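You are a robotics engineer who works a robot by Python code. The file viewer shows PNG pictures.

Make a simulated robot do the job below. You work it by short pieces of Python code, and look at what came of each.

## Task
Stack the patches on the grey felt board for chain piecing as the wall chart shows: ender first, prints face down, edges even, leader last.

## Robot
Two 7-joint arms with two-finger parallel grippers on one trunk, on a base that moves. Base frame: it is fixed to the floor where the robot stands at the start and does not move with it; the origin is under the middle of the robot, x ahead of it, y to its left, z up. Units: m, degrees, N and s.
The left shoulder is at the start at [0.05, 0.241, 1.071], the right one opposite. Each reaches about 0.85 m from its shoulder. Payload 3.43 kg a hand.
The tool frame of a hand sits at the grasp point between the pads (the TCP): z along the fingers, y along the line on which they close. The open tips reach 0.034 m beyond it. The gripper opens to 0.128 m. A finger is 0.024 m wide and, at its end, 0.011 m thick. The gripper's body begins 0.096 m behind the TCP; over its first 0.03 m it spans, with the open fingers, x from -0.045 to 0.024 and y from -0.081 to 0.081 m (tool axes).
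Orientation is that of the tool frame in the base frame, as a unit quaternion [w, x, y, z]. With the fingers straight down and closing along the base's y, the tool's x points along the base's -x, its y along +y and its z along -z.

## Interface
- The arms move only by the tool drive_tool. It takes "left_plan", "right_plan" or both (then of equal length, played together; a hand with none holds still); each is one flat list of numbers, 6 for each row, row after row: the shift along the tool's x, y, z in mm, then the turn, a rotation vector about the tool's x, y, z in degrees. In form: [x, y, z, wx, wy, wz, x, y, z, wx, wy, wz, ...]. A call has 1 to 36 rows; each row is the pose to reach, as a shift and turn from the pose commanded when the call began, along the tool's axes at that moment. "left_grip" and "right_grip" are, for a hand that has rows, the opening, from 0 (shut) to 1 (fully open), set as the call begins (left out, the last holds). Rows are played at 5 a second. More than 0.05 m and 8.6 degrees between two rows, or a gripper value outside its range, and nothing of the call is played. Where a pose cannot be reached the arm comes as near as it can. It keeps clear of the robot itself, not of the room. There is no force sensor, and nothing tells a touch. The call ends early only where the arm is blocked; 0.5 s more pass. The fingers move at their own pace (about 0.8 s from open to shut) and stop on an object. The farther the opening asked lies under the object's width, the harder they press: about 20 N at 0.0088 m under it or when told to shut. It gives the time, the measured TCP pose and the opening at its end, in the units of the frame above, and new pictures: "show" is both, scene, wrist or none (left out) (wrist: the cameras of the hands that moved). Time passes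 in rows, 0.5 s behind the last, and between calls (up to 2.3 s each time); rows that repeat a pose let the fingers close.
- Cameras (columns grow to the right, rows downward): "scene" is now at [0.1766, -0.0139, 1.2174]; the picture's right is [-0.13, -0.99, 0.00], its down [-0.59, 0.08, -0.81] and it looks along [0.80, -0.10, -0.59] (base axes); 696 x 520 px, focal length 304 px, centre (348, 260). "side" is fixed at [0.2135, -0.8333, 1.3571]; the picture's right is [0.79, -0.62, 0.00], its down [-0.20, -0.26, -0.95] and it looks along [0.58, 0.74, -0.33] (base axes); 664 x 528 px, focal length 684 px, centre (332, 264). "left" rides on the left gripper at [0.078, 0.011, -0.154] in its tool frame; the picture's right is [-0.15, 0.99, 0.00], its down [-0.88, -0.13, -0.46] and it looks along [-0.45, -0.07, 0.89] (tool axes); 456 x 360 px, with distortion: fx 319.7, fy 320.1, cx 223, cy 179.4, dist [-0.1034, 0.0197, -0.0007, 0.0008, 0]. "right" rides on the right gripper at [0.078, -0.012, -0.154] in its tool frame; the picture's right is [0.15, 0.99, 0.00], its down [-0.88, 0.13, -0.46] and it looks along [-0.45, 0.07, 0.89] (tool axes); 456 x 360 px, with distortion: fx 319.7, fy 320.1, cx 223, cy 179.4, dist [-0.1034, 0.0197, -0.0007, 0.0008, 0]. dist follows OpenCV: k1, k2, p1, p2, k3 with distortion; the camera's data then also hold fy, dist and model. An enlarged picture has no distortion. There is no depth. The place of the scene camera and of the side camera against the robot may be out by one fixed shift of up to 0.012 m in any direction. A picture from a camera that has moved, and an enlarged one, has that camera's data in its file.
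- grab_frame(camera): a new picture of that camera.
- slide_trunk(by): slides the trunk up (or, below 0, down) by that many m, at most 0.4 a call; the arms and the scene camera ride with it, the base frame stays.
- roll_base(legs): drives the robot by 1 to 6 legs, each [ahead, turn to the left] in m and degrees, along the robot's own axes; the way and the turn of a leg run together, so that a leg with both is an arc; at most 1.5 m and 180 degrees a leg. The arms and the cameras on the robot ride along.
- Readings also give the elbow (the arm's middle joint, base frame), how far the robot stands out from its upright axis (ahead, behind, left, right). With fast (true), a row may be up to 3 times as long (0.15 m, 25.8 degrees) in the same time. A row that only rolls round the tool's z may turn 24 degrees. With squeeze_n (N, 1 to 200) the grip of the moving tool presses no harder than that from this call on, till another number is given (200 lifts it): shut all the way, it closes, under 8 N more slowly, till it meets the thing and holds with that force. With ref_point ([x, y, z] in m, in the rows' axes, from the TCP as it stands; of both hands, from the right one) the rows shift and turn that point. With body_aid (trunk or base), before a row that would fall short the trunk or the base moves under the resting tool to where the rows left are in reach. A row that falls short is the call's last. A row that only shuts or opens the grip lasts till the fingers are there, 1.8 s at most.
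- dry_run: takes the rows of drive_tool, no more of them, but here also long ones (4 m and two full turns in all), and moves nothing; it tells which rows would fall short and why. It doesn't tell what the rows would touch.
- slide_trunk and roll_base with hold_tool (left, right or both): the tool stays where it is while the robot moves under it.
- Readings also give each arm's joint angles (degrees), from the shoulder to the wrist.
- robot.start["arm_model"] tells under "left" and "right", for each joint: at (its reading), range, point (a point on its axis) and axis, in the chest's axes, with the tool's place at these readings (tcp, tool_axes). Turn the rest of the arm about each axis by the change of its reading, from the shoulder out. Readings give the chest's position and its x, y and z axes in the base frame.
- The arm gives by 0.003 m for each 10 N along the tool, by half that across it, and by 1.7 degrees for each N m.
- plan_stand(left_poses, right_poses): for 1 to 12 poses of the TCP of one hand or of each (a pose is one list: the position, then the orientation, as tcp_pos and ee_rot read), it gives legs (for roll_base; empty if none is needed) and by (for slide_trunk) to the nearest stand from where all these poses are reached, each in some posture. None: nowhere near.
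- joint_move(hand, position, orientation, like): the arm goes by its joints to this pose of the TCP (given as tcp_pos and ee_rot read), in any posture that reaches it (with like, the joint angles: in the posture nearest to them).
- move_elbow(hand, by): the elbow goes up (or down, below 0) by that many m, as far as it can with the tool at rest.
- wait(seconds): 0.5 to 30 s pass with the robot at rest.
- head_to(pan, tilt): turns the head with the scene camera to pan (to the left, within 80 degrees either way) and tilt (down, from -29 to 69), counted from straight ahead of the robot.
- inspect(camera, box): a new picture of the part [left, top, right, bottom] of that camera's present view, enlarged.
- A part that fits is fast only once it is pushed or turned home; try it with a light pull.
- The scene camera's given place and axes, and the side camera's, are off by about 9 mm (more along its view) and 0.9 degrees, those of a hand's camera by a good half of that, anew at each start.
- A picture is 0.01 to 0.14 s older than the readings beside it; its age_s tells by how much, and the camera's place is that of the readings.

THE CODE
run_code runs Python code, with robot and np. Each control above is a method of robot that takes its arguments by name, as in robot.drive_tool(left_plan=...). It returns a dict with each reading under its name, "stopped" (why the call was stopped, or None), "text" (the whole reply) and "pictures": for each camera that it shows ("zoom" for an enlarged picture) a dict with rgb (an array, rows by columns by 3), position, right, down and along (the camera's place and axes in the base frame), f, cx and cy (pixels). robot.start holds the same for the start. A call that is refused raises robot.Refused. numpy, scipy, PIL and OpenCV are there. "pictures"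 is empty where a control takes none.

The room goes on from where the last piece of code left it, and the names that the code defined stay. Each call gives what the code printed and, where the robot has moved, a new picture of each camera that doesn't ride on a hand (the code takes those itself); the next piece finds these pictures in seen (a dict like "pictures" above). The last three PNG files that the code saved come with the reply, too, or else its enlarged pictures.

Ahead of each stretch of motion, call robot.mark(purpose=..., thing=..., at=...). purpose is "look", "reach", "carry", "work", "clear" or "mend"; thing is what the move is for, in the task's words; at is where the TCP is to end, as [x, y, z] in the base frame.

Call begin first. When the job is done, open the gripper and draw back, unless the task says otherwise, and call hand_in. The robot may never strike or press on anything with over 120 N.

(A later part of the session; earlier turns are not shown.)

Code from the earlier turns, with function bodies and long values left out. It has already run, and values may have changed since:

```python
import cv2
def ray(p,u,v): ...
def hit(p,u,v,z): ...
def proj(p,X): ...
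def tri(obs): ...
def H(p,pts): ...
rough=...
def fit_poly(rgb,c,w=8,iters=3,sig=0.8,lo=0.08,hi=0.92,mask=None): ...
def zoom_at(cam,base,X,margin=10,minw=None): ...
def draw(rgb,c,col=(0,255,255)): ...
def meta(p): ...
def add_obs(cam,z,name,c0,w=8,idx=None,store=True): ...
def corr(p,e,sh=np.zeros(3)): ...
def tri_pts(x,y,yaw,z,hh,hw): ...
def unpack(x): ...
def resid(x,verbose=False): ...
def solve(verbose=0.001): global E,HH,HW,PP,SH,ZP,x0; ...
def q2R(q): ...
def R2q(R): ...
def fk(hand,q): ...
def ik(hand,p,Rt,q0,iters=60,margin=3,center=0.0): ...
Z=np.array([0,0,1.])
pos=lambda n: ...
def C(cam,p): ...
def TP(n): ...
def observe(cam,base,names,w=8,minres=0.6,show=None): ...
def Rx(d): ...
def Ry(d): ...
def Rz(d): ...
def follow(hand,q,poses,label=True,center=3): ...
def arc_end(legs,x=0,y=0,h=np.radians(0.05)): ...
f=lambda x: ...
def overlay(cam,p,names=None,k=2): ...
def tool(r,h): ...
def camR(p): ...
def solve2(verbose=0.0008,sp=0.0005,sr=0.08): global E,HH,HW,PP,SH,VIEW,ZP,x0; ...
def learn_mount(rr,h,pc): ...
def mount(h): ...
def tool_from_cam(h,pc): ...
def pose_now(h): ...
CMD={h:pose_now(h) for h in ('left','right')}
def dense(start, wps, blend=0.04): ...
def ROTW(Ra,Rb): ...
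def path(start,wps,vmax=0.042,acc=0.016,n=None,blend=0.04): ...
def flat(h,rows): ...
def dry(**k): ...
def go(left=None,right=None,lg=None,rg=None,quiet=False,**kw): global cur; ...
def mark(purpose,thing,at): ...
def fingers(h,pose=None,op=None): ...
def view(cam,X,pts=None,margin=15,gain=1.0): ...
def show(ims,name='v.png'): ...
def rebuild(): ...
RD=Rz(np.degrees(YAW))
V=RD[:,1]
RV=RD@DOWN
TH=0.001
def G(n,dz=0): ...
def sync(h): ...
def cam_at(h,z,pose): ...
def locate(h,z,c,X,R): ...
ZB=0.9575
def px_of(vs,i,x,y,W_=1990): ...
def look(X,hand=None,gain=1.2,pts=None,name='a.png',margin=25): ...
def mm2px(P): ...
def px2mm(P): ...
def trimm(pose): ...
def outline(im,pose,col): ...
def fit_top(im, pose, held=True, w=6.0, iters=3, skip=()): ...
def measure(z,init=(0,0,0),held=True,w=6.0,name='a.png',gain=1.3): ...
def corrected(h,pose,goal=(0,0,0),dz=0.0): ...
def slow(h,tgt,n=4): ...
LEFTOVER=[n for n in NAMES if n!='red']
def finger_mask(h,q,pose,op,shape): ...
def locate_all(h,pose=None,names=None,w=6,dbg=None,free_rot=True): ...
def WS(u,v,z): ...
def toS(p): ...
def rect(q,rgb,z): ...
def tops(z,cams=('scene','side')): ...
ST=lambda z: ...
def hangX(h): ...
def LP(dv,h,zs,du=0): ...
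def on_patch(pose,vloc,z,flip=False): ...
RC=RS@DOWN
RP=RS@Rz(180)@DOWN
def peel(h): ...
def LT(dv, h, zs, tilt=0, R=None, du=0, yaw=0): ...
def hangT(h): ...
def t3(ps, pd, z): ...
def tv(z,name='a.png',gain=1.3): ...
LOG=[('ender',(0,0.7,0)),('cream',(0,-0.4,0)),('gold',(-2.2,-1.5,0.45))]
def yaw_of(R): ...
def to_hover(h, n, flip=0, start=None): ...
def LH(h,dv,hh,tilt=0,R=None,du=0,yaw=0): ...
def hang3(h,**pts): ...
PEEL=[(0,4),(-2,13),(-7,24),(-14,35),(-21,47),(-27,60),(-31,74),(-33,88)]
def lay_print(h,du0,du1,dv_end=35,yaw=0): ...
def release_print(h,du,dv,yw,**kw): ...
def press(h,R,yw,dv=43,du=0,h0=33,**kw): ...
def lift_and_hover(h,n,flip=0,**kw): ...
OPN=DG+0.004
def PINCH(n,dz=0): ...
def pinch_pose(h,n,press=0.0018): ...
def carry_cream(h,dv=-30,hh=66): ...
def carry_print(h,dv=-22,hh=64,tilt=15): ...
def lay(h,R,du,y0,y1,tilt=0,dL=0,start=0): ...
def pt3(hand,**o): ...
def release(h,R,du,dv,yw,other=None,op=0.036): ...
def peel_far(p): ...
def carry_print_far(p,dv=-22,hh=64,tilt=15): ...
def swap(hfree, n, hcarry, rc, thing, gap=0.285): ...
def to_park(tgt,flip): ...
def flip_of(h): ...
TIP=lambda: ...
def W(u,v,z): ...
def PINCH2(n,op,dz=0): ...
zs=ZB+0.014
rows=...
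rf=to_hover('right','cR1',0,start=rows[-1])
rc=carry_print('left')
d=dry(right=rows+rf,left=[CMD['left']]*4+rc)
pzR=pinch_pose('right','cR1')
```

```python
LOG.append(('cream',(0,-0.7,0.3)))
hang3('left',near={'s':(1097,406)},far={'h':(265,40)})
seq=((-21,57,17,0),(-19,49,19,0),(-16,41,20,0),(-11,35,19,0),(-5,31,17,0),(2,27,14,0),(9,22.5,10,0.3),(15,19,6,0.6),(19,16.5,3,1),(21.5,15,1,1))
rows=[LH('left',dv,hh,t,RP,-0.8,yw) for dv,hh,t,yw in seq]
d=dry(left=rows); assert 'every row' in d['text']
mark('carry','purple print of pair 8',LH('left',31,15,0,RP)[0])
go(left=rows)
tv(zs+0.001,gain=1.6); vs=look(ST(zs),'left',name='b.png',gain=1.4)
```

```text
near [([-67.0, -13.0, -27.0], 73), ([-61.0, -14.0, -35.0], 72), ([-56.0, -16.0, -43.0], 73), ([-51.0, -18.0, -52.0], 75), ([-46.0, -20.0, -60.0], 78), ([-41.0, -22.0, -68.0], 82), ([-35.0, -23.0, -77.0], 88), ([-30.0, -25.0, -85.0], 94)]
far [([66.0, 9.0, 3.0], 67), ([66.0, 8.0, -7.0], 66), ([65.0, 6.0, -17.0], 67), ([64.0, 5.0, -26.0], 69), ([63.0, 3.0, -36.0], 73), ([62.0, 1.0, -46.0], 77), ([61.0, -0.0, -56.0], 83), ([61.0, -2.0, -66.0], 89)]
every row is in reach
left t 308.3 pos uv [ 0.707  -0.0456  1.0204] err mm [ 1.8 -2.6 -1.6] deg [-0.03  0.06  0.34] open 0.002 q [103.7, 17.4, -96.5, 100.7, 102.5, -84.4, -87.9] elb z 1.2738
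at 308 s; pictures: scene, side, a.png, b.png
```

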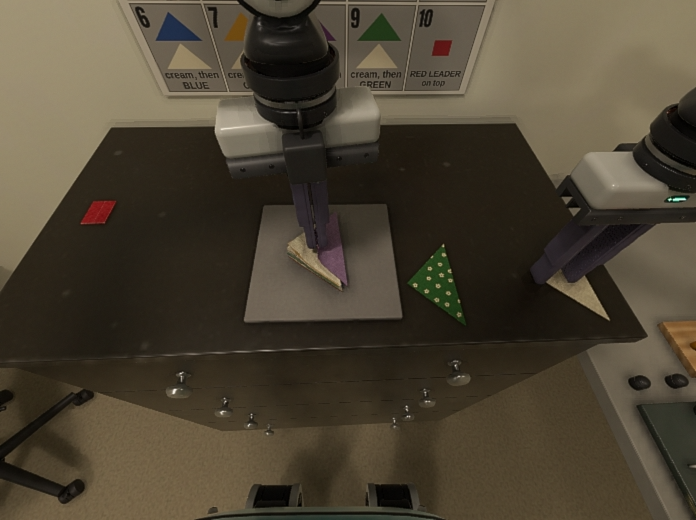

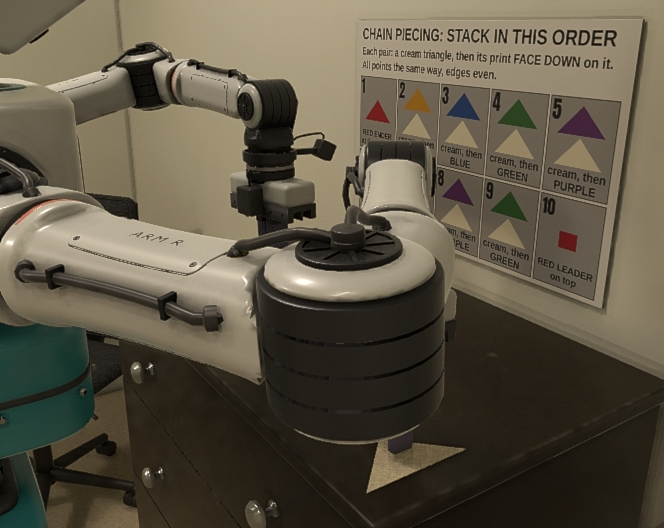

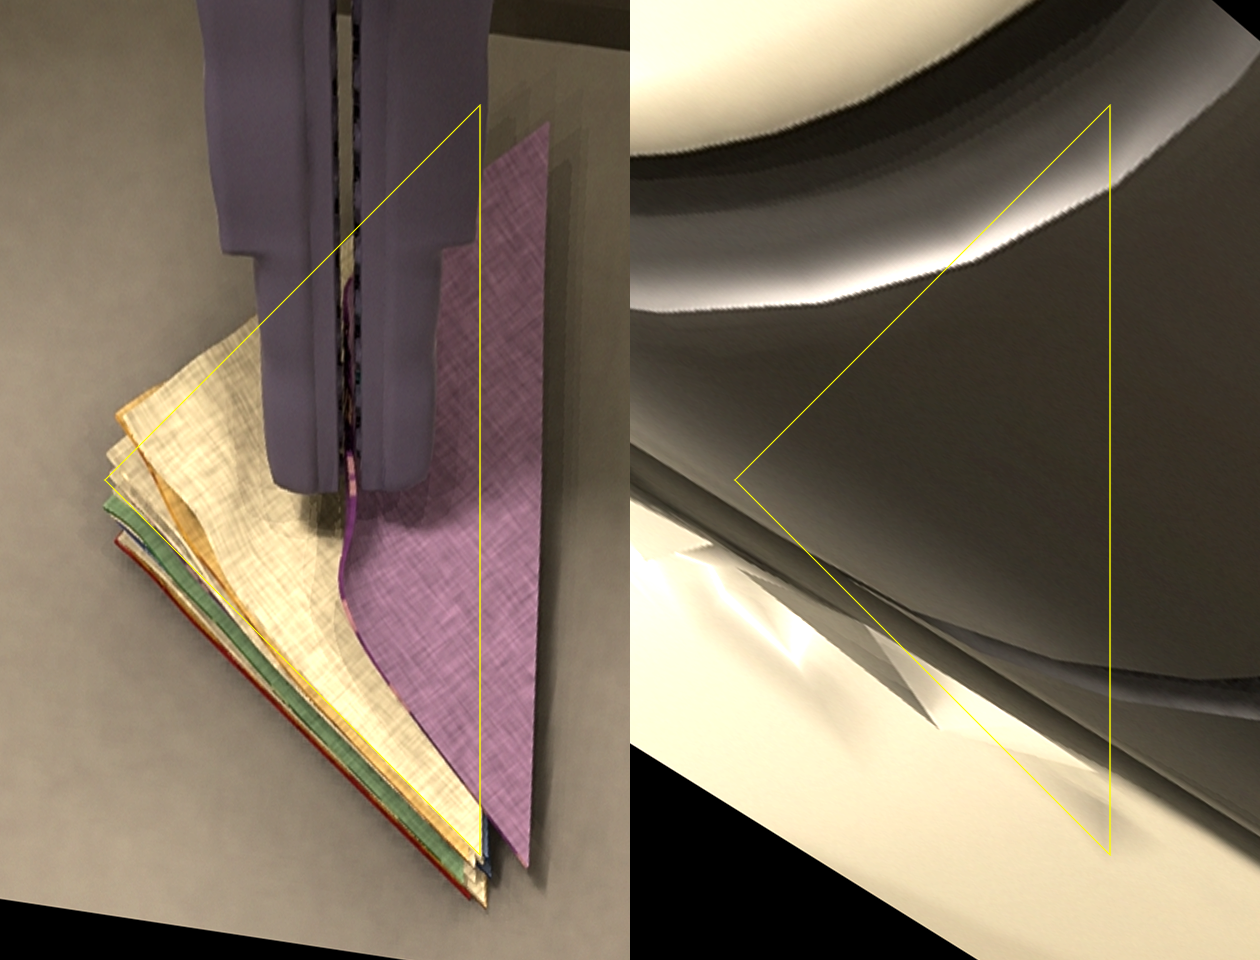

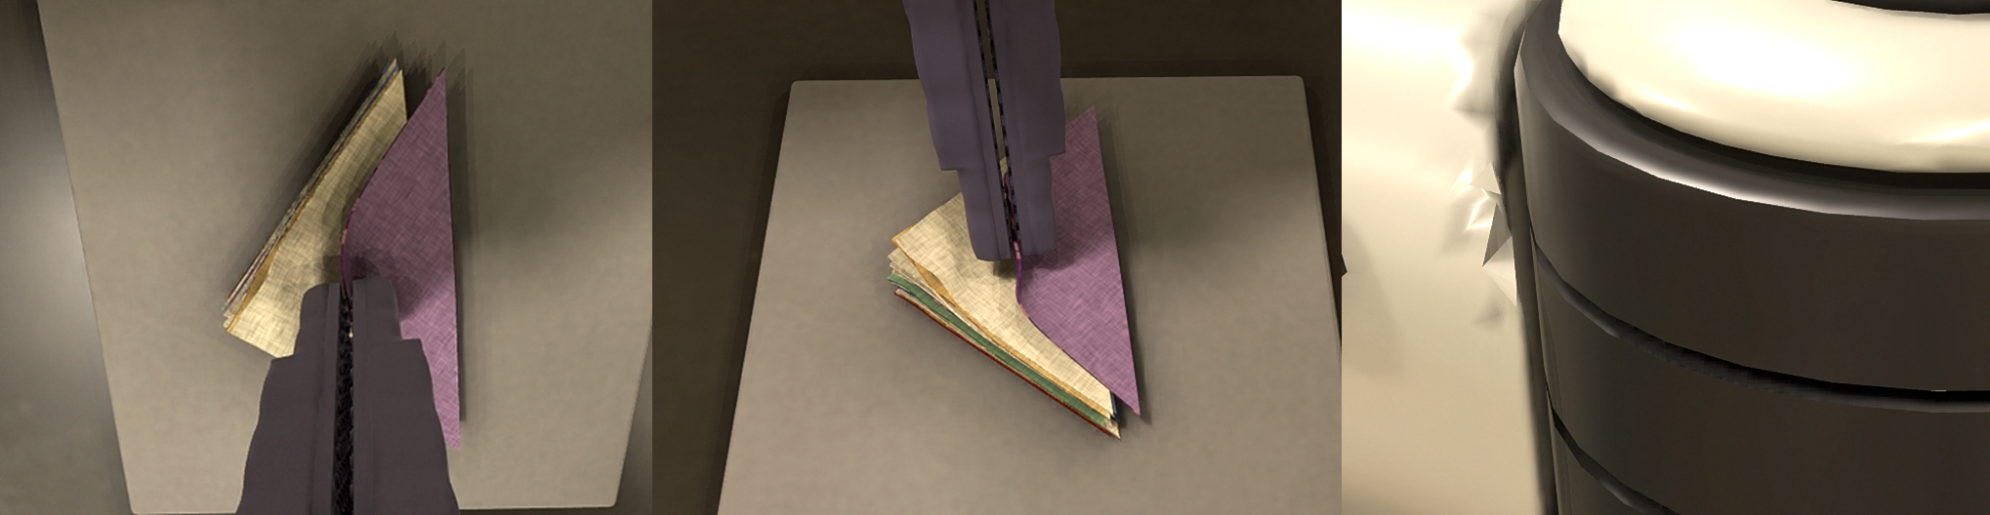

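```python
go(left=[LH('left',dv,hh,0,RP,du,yw) for dv,hh,du,yw in ((23.3,14.6,-0.7,3.5),(26,14.5,-0.6,5.5),(28.7,14.5,-0.6,6.5),(30,14.5,-0.6,7))])
tv(zs+0.001,gain=1.6)
```

```text
left t 309.5 pos uv [ 0.7062 -0.0357  1.0192] err mm [ 1.7 -0.6 -2.3] deg [ 0.1  -0.27  0.18] open 0.002 q [104.2, 18.2, -97.0, 101.9, 102.5, -84.9, -81.8] elb z 1.2783
at 309 s; pictures: scene, side, a.png
```

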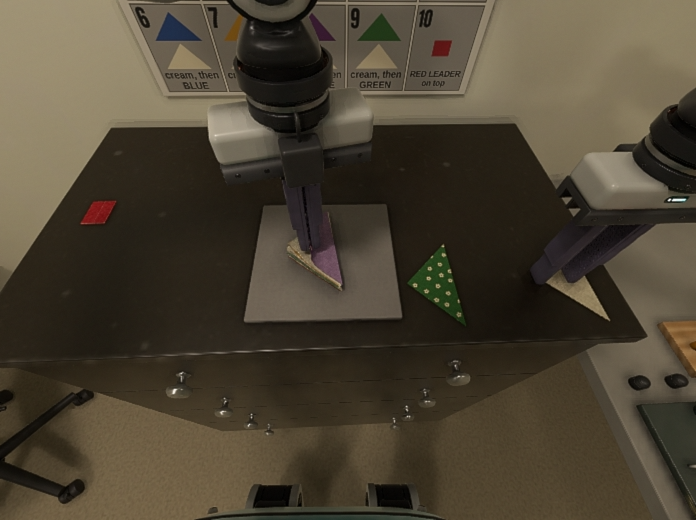

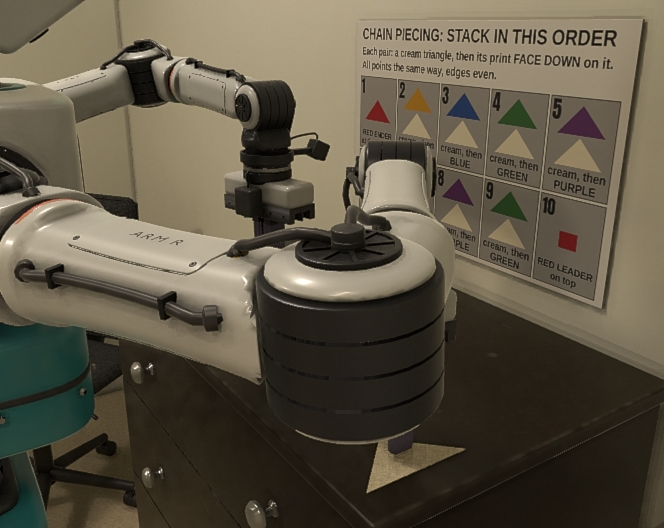

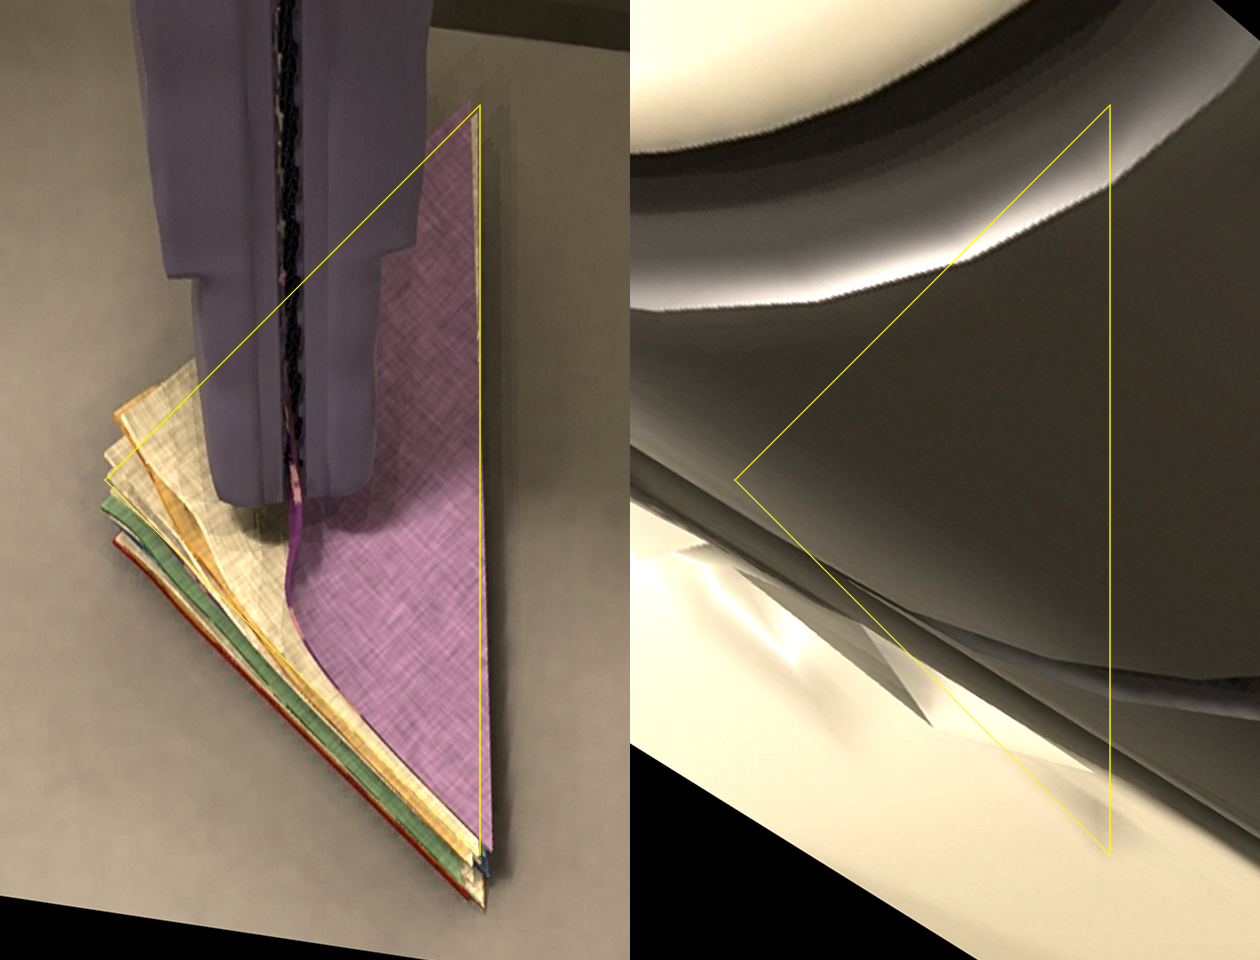

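```python
pzR=pzR-Z*0.0007
d=dry(right=path(CMD['right'],[(pzR,RV)],n=4)+[(pzR+V*dv/1000+Z*(hh+2)/1000,RV) for dv,hh in PEEL]); assert 'every row' in d['text']
mark('clear','purple print of pair 8',LH('left',30,40,0,RP)[0])
p,R_=CMD['left']
rows=[(p,R_),(p+Z*0.002,R_),LH('left',30.5,27,0,RP,-0.6,6.5),LH('left',30,40,0,RP,-0.5,5)]
go(left=rows,lg=0.032,right=path(CMD['right'],[(pzR,RV)],n=4),rg=OPN)
zs=ZB+0.015
tv(zs,'b.png',gain=1.6)
vs=look(TIP(),'left',margin=10,name='c.png',gain=1.5)
```

```text
every row is in reach
left t 310.6 pos uv [ 0.7053 -0.0336  1.0442] err mm [ 0.7  1.5 -2.8] deg [-0.02 -0.34  0.47] open 0.032 q [106.0, 18.6, -94.6, 101.2, 104.7, -87.6, -84.1] elb z 1.2858
right t 310.6 pos uv [ 0.6615 -0.3519  0.9851] err mm [ 1.1 -0.3  1.5] deg [-0.16 -0.38 -0.02] open 0.031 q [92.6, 69.1, -90.1, 123.3, -88.4, 91.4, -128.1] elb z 1.2125
at 311 s; pictures: scene, side, b.png, c.png
```

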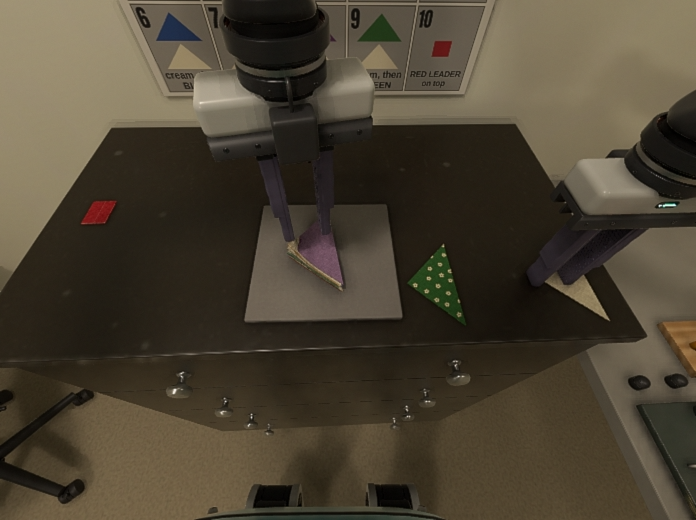

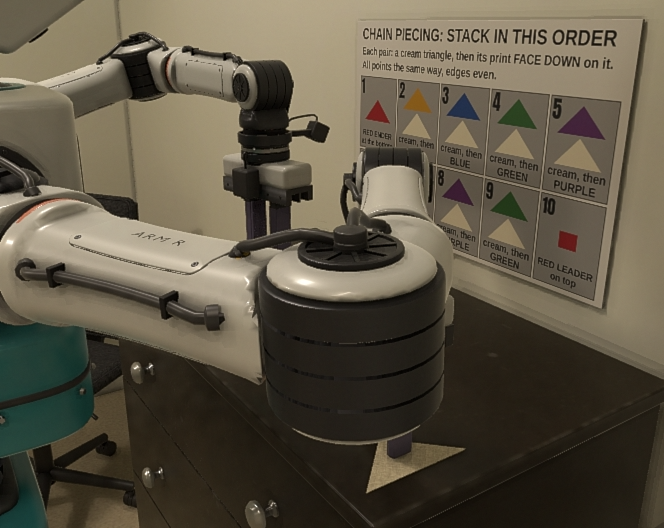

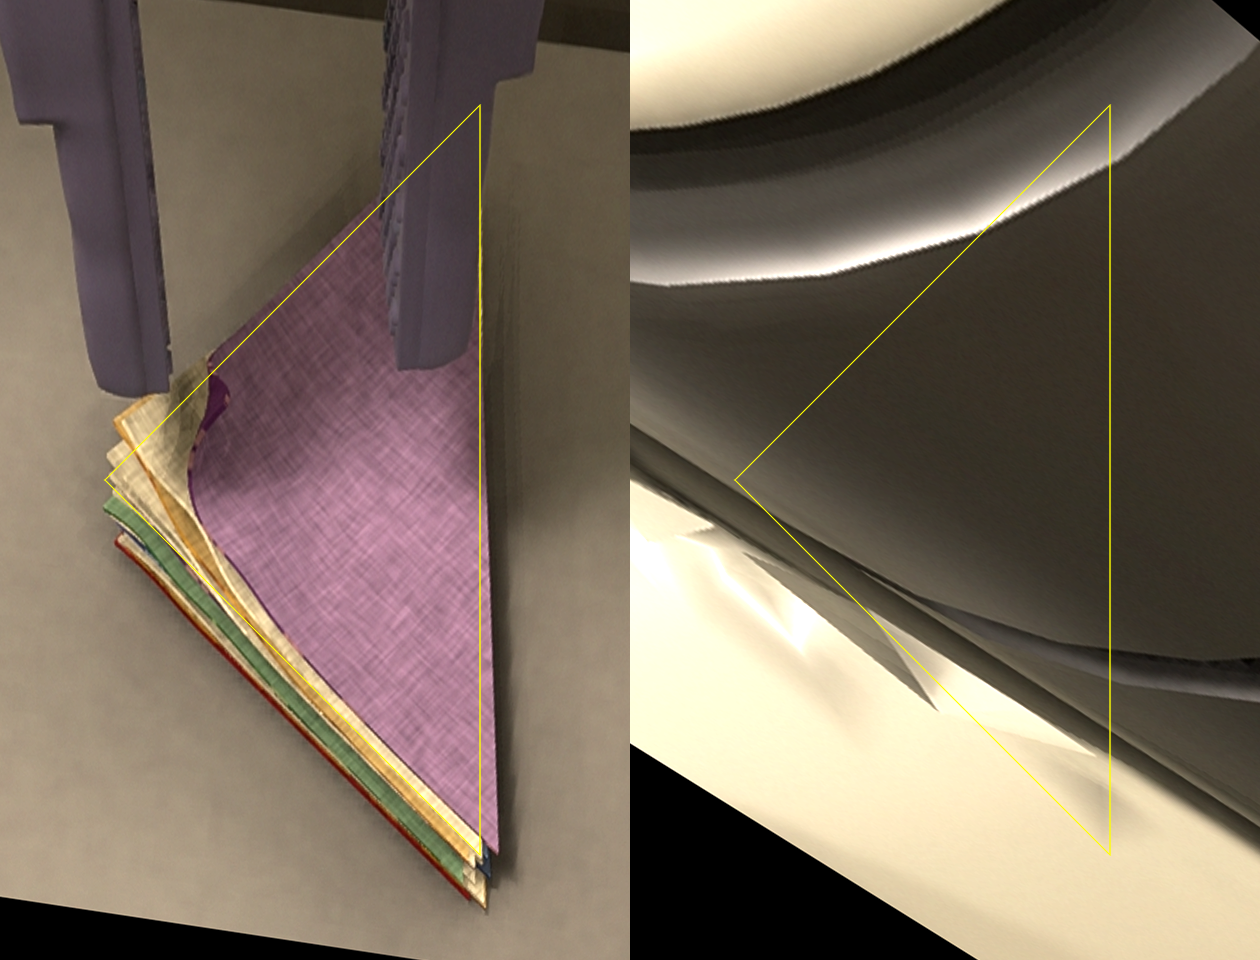

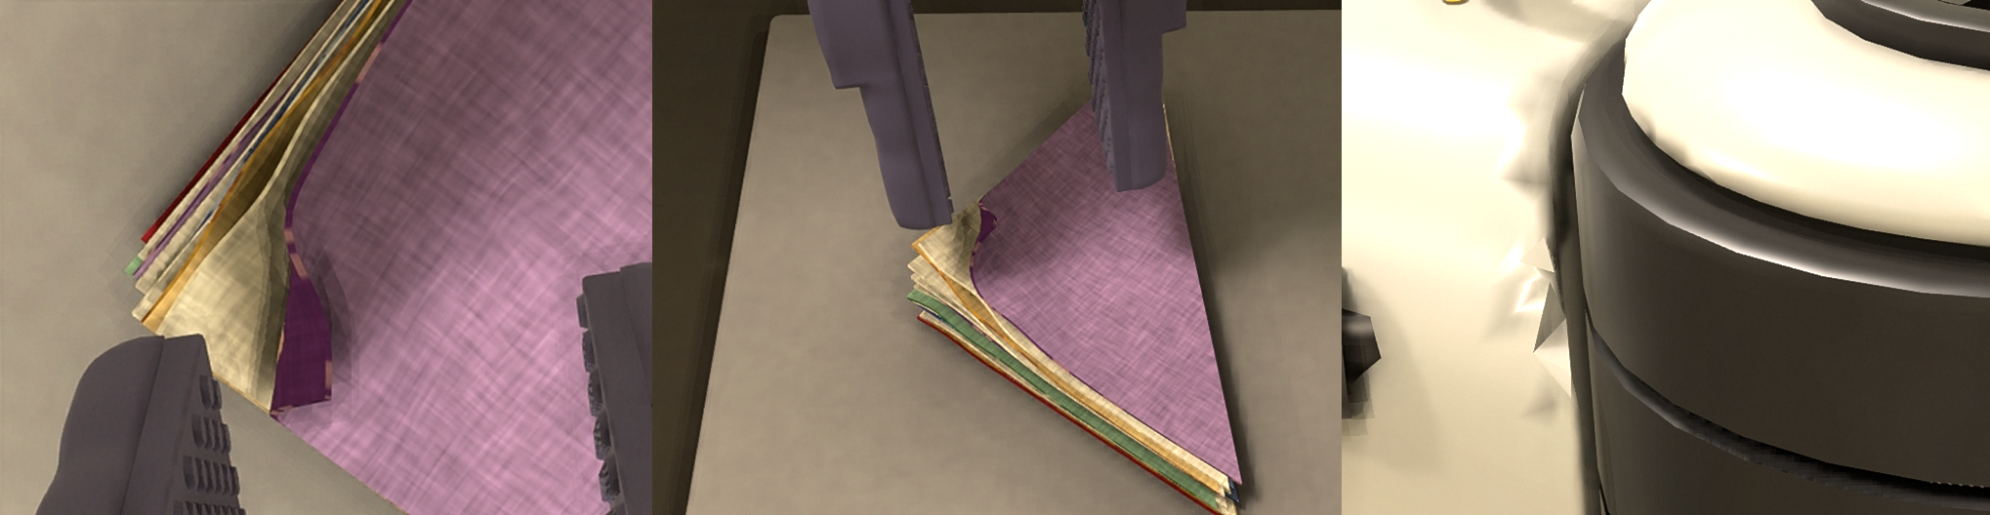

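```python
pt3('left',h=(331,401),s=(997,215))
mark('work','purple print: smooth its point flat',LH('left',45,-1,0,RP,0,0)[0])
rows=[LH('left',a,b,0,RP,c,y) for a,b,c,y in ((26.5,39,-0.3,4),(23.5,36,0,3),(22,30,0,2),(22,22,0,2),(23,15,0,2),(25.5,11.5,0,2),(29.5,12,0,2),(33.5,14,0,2),(38,16,0,2),(41.8,15,0,2),(44,11.5,0,1.8),(45.2,7,0,1.4),(45.5,2.5,0,0.8),(45.6,-1,0,0.4))]
go(left=rows,lg=0.0,right=[(pzR,RV)],rg=0.0)
LEFTOVER.remove('cR1')
m=measure(zs+0.001,(0,0,1),w=4,gain=1.5)
X=np.array([*TP('cR1')]); show([view(c_,X,None,gain=1.1,margin=20)[1] for c_ in ('right','scene','side')],'c.png')
```

```text
[-3.6 39.5 23.7] [0.9 0.9]
left t 313.7 pos uv [ 0.7049 -0.0205  1.0045] err mm [ 1.5 -1.  -2.5] deg [ 0.03 -0.04  0.23] open 0.0002 q [102.7, 21.0, -97.7, 104.3, 100.8, -84.1, -88.7] elb z 1.2703
right t 313.7 pos uv [ 0.662  -0.3525  0.9855] err mm [ 1.6 -1.   1.9] deg [ 0.05 -0.15  0.12] open 0.0022 q [92.7, 69.2, -90.0, 123.0, -87.8, 91.5, -128.5] elb z 1.2127
scene u,v,yaw [-0.86  1.01  2.34] inliers [1.0, 1.0, 1.0]
side u,v,yaw [ 0.13  0.79 -1.93] inliers [0.5, 0.56, 1.0]
at 314 s; pictures: scene, side, a.png, c.png
```

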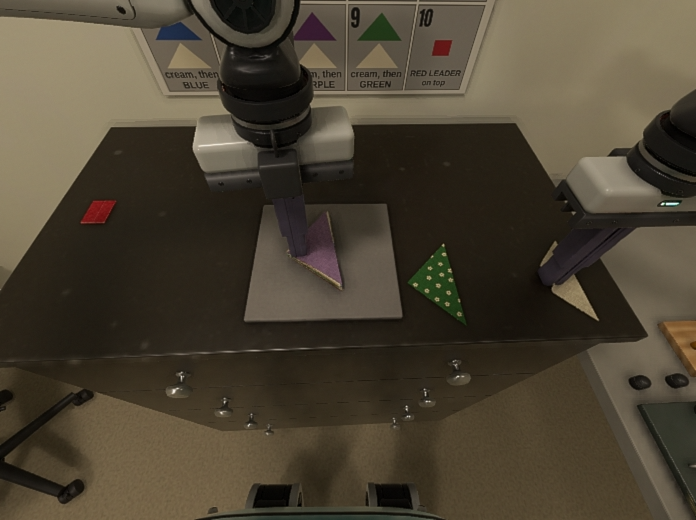

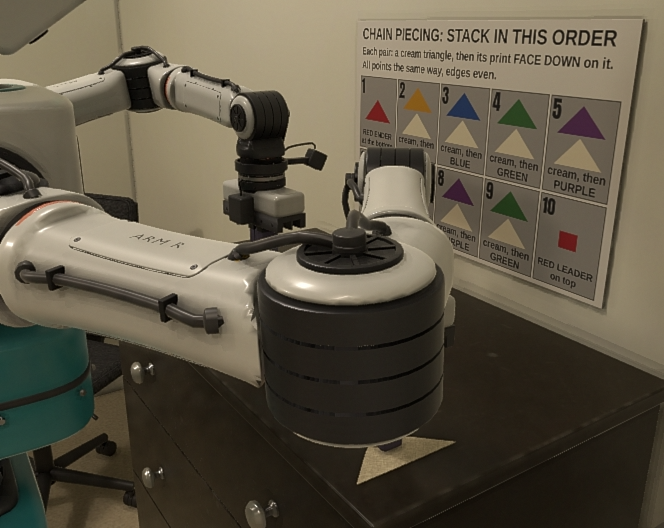

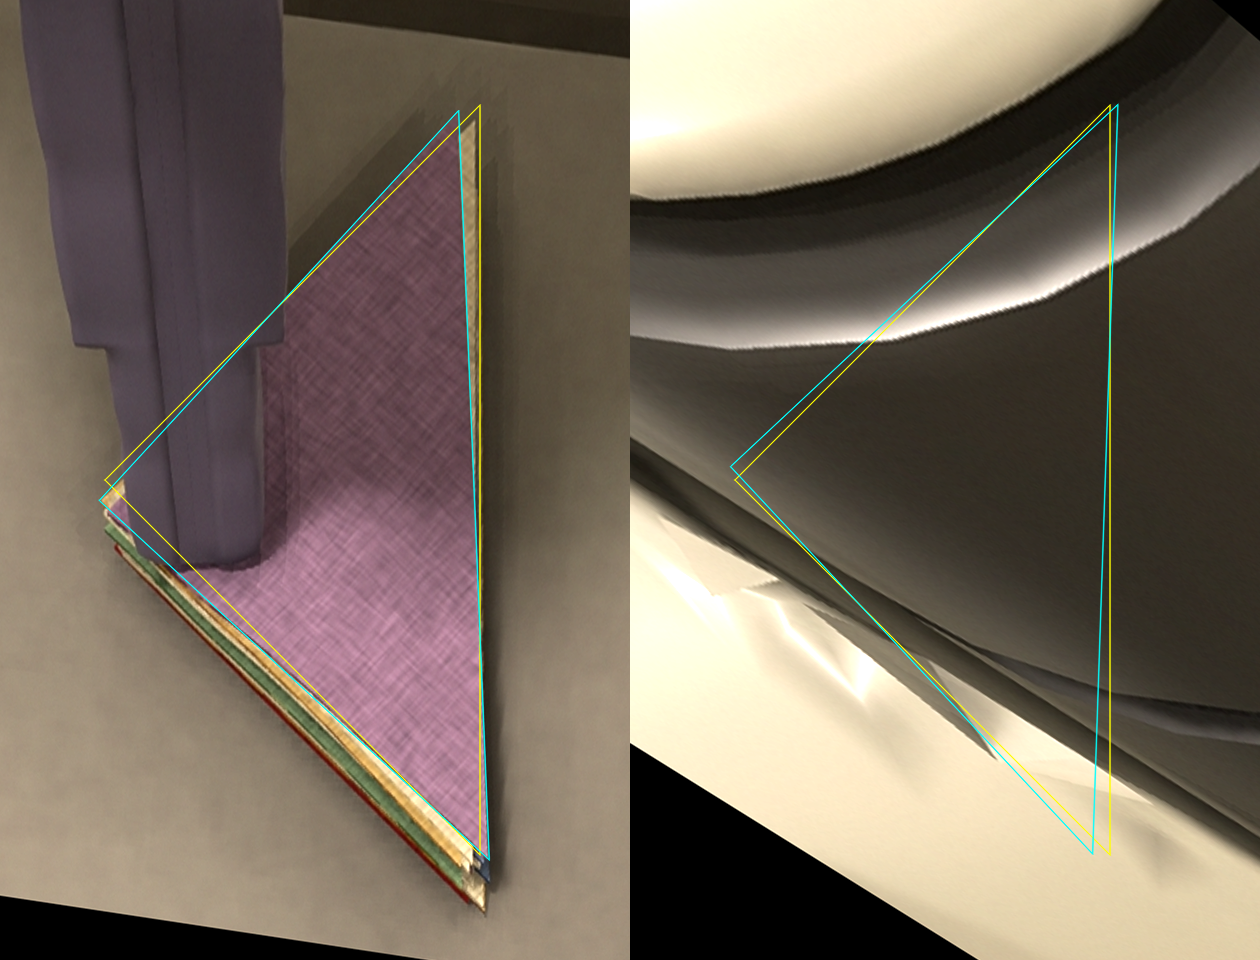

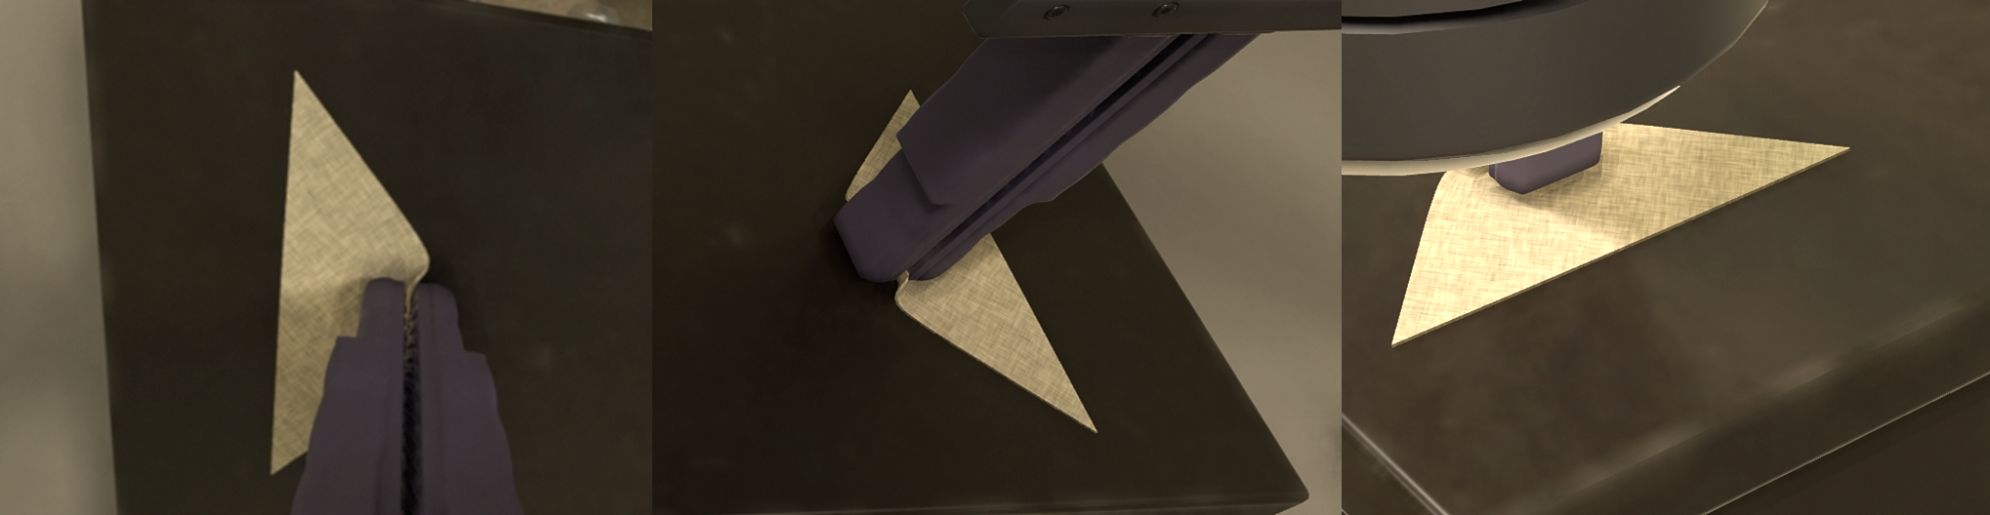

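```python
print(np.round(np.array(rough['sq']),4))
X=np.array([W(0.76,0.26,ZP),W(0.84,0.26,ZP),W(0.84,0.34,ZP),W(0.76,0.34,ZP)])
zz,im=view('scene',X,None,margin=6,gain=1.5); cS=C('scene',zz)
def rect_uv(c,rgb,z,u0,v0,half=0.045,s=10):
    n=int(2*half*1000*s); a=(np.arange(n)-n/2+0.5)/1000/s
    UU,VV=np.meshgrid(u0-a,v0-a,indexing='ij'); P=np.stack([UU,VV,np.full_like(UU,z)],-1).reshape(-1,3)@RD.T
    q=proj(c,P).reshape(n,n,2).astype(np.float32); return cv2.remap(rgb,q[...,0],q[...,1],cv2.INTER_CUBIC)
ims=[np.clip(rect_uv(cS,zz['rgb'],ZP,0.80,0.30)*1.6,0,255).astype(np.uint8)]
zd,imd=view('side',X,None,margin=6,gain=1.5)
show([ims[0],cv2.resize(imd,None,fx=900/528,fy=900/528)[:,:1050]],'a.png')
```

```text
[[0.8228 0.2835 0.956 ]
 [0.8198 0.2465 0.956 ]
 [0.8693 0.2443 0.956 ]
 [0.8743 0.2826 0.956 ]]
at 314 s; pictures: a.png
```

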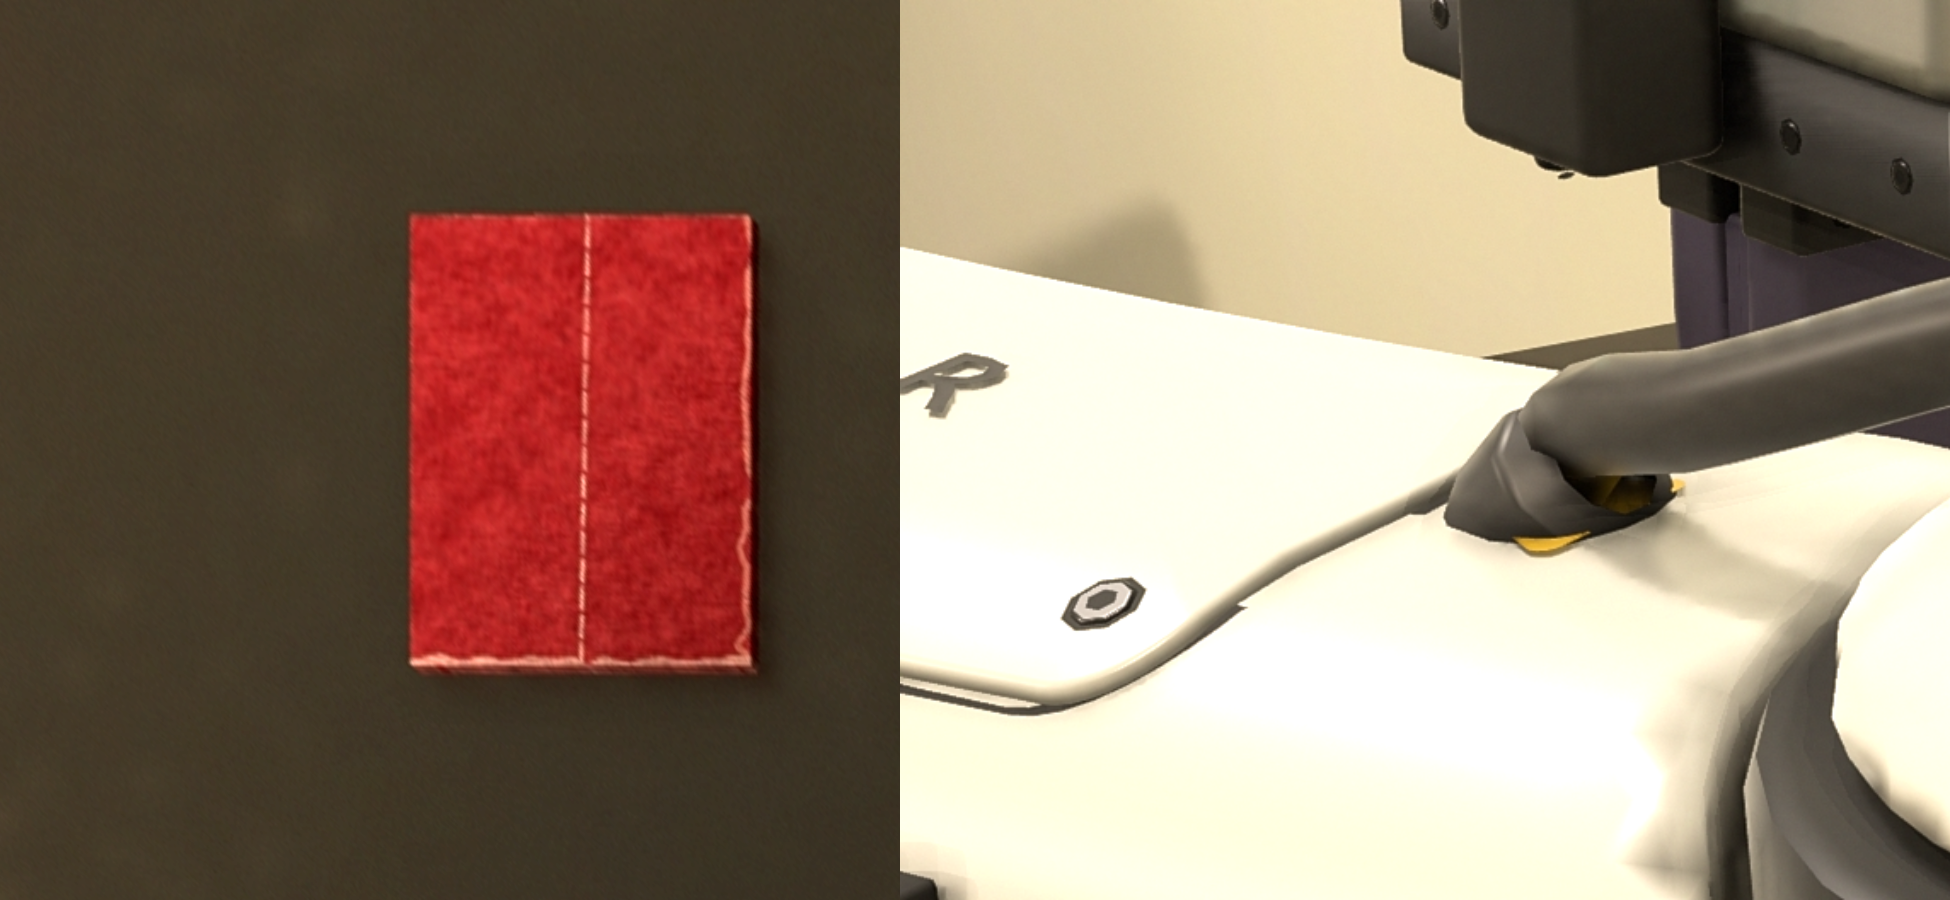

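```python
SQ=W(0.8011,0.2869,ZP-TH+0.034)
rows=[LH('left',a,b,0,RP,c,y) for a,b,c,y in ((45.4,1.2,0.5,-0.2),(45.1,1.6,1.2,-0.9),(45,1.9,1.7,-1.4),(44.8,6,1.8,-1.5),(44.6,18,1.8,-1.5))]
mark('work','purple print: even its edges',rows[2][0])
go(left=rows,quiet=True)
m=measure(zs+0.001,(0,0,0.8),w=4,gain=1.5,name='b.png')
fl=flip_of('left'); print(fl)
rf=to_park(SQ+Z*0.012,fl)(CMD['left']); rc=carry_cream('right'); print(len(rf),len(rc))
a=[CMD['right']]*max(0,len(rf)-len(rc)-3)+rc
N=max(len(a),len(rf)); A=a+[a[-1]]*(N-len(a)); B=rf+[rf[-1]]*(N-len(rf)); print(min(np.linalg.norm((x[0]-y[0])[:2]) for x,y in zip(A,B)))
d=dry(left=rf,right=a)
```

```text
scene u,v,yaw [-0.75 -0.19  1.63] inliers [0.99, 1.0, 1.0]
side u,v,yaw [2.49 3.82 0.07] inliers [0.64, 0.4, 0]
175.06
24 18
0.33801700570570664
every row is in reach
at 315 s; pictures: scene, side, b.png
```

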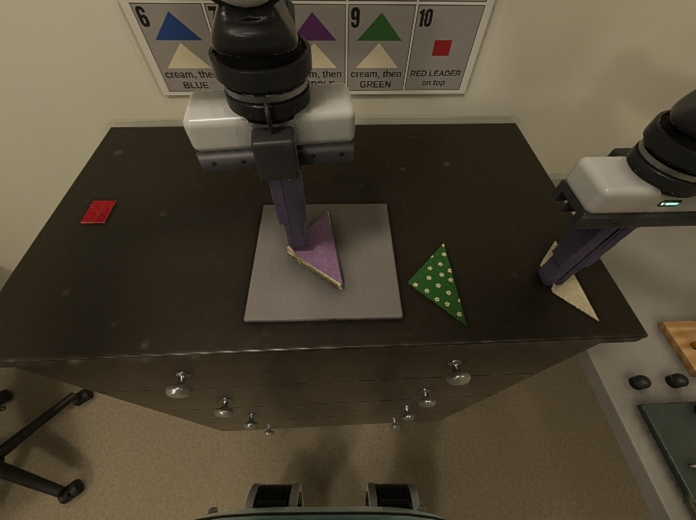

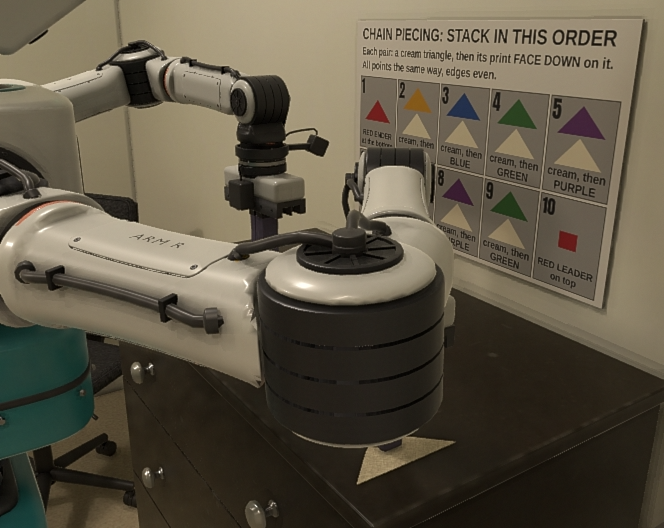

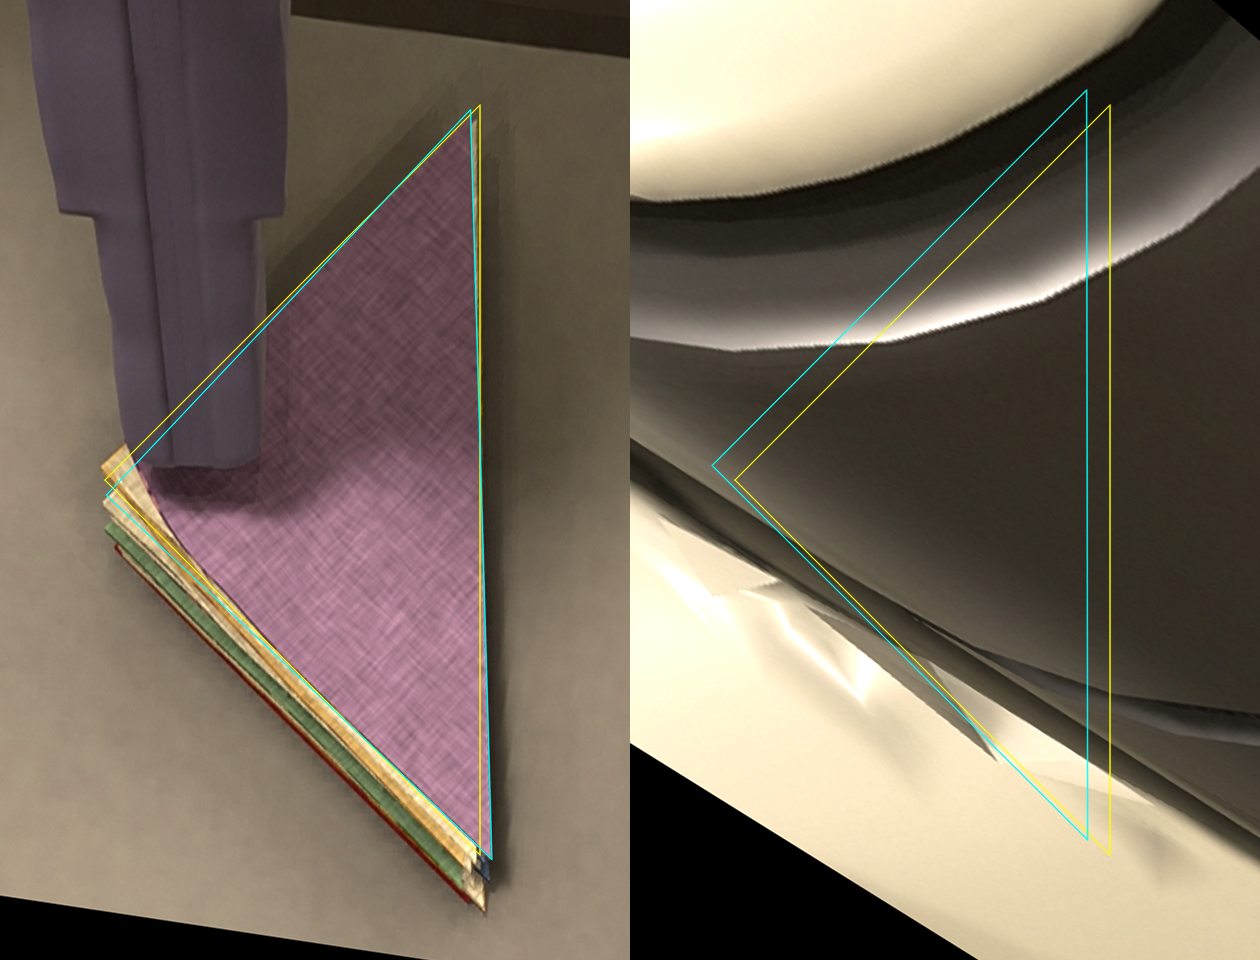

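```python
LOG.append(('purple',(-0.3,-0.2,1.6)))
p,R=CMD['left']; st=(p+Z*0.012,R)
rf=[st]+to_park(SQ+Z*0.012,fl)(st)
d=dry(left=rf,right=a); assert 'every row' in d['text']
mark('carry','cream triangle of pair 9',rc[-1][0])
go(left=rf,right=a,lg=0.040)
tv(zs,'b.png',gain=1.5)
vs=look(hangT('right'),'right',margin=10)
```

```text
every row is in reach
left t 320.6 pos uv [0.8017 0.2853 0.9958] err mm [ 0.6 -1.6  0.3] deg [ 0.   -0.24  0.13] open 0.0402 q [110.5, 57.7, -113.9, 92.9, 100.4, -83.1, 34.7] elb z 1.2612
right t 320.6 pos uv [ 0.7139 -0.0967  1.0713] err mm [ 1.3  0.1 -0.7] deg [-0.06 -0.07  0.03] open 0.0018 q [102.4, 19.4, -86.2, 98.3, -77.3, 96.0, -108.9] elb z 1.2767
at 321 s; pictures: scene, side, b.png, a.png
```

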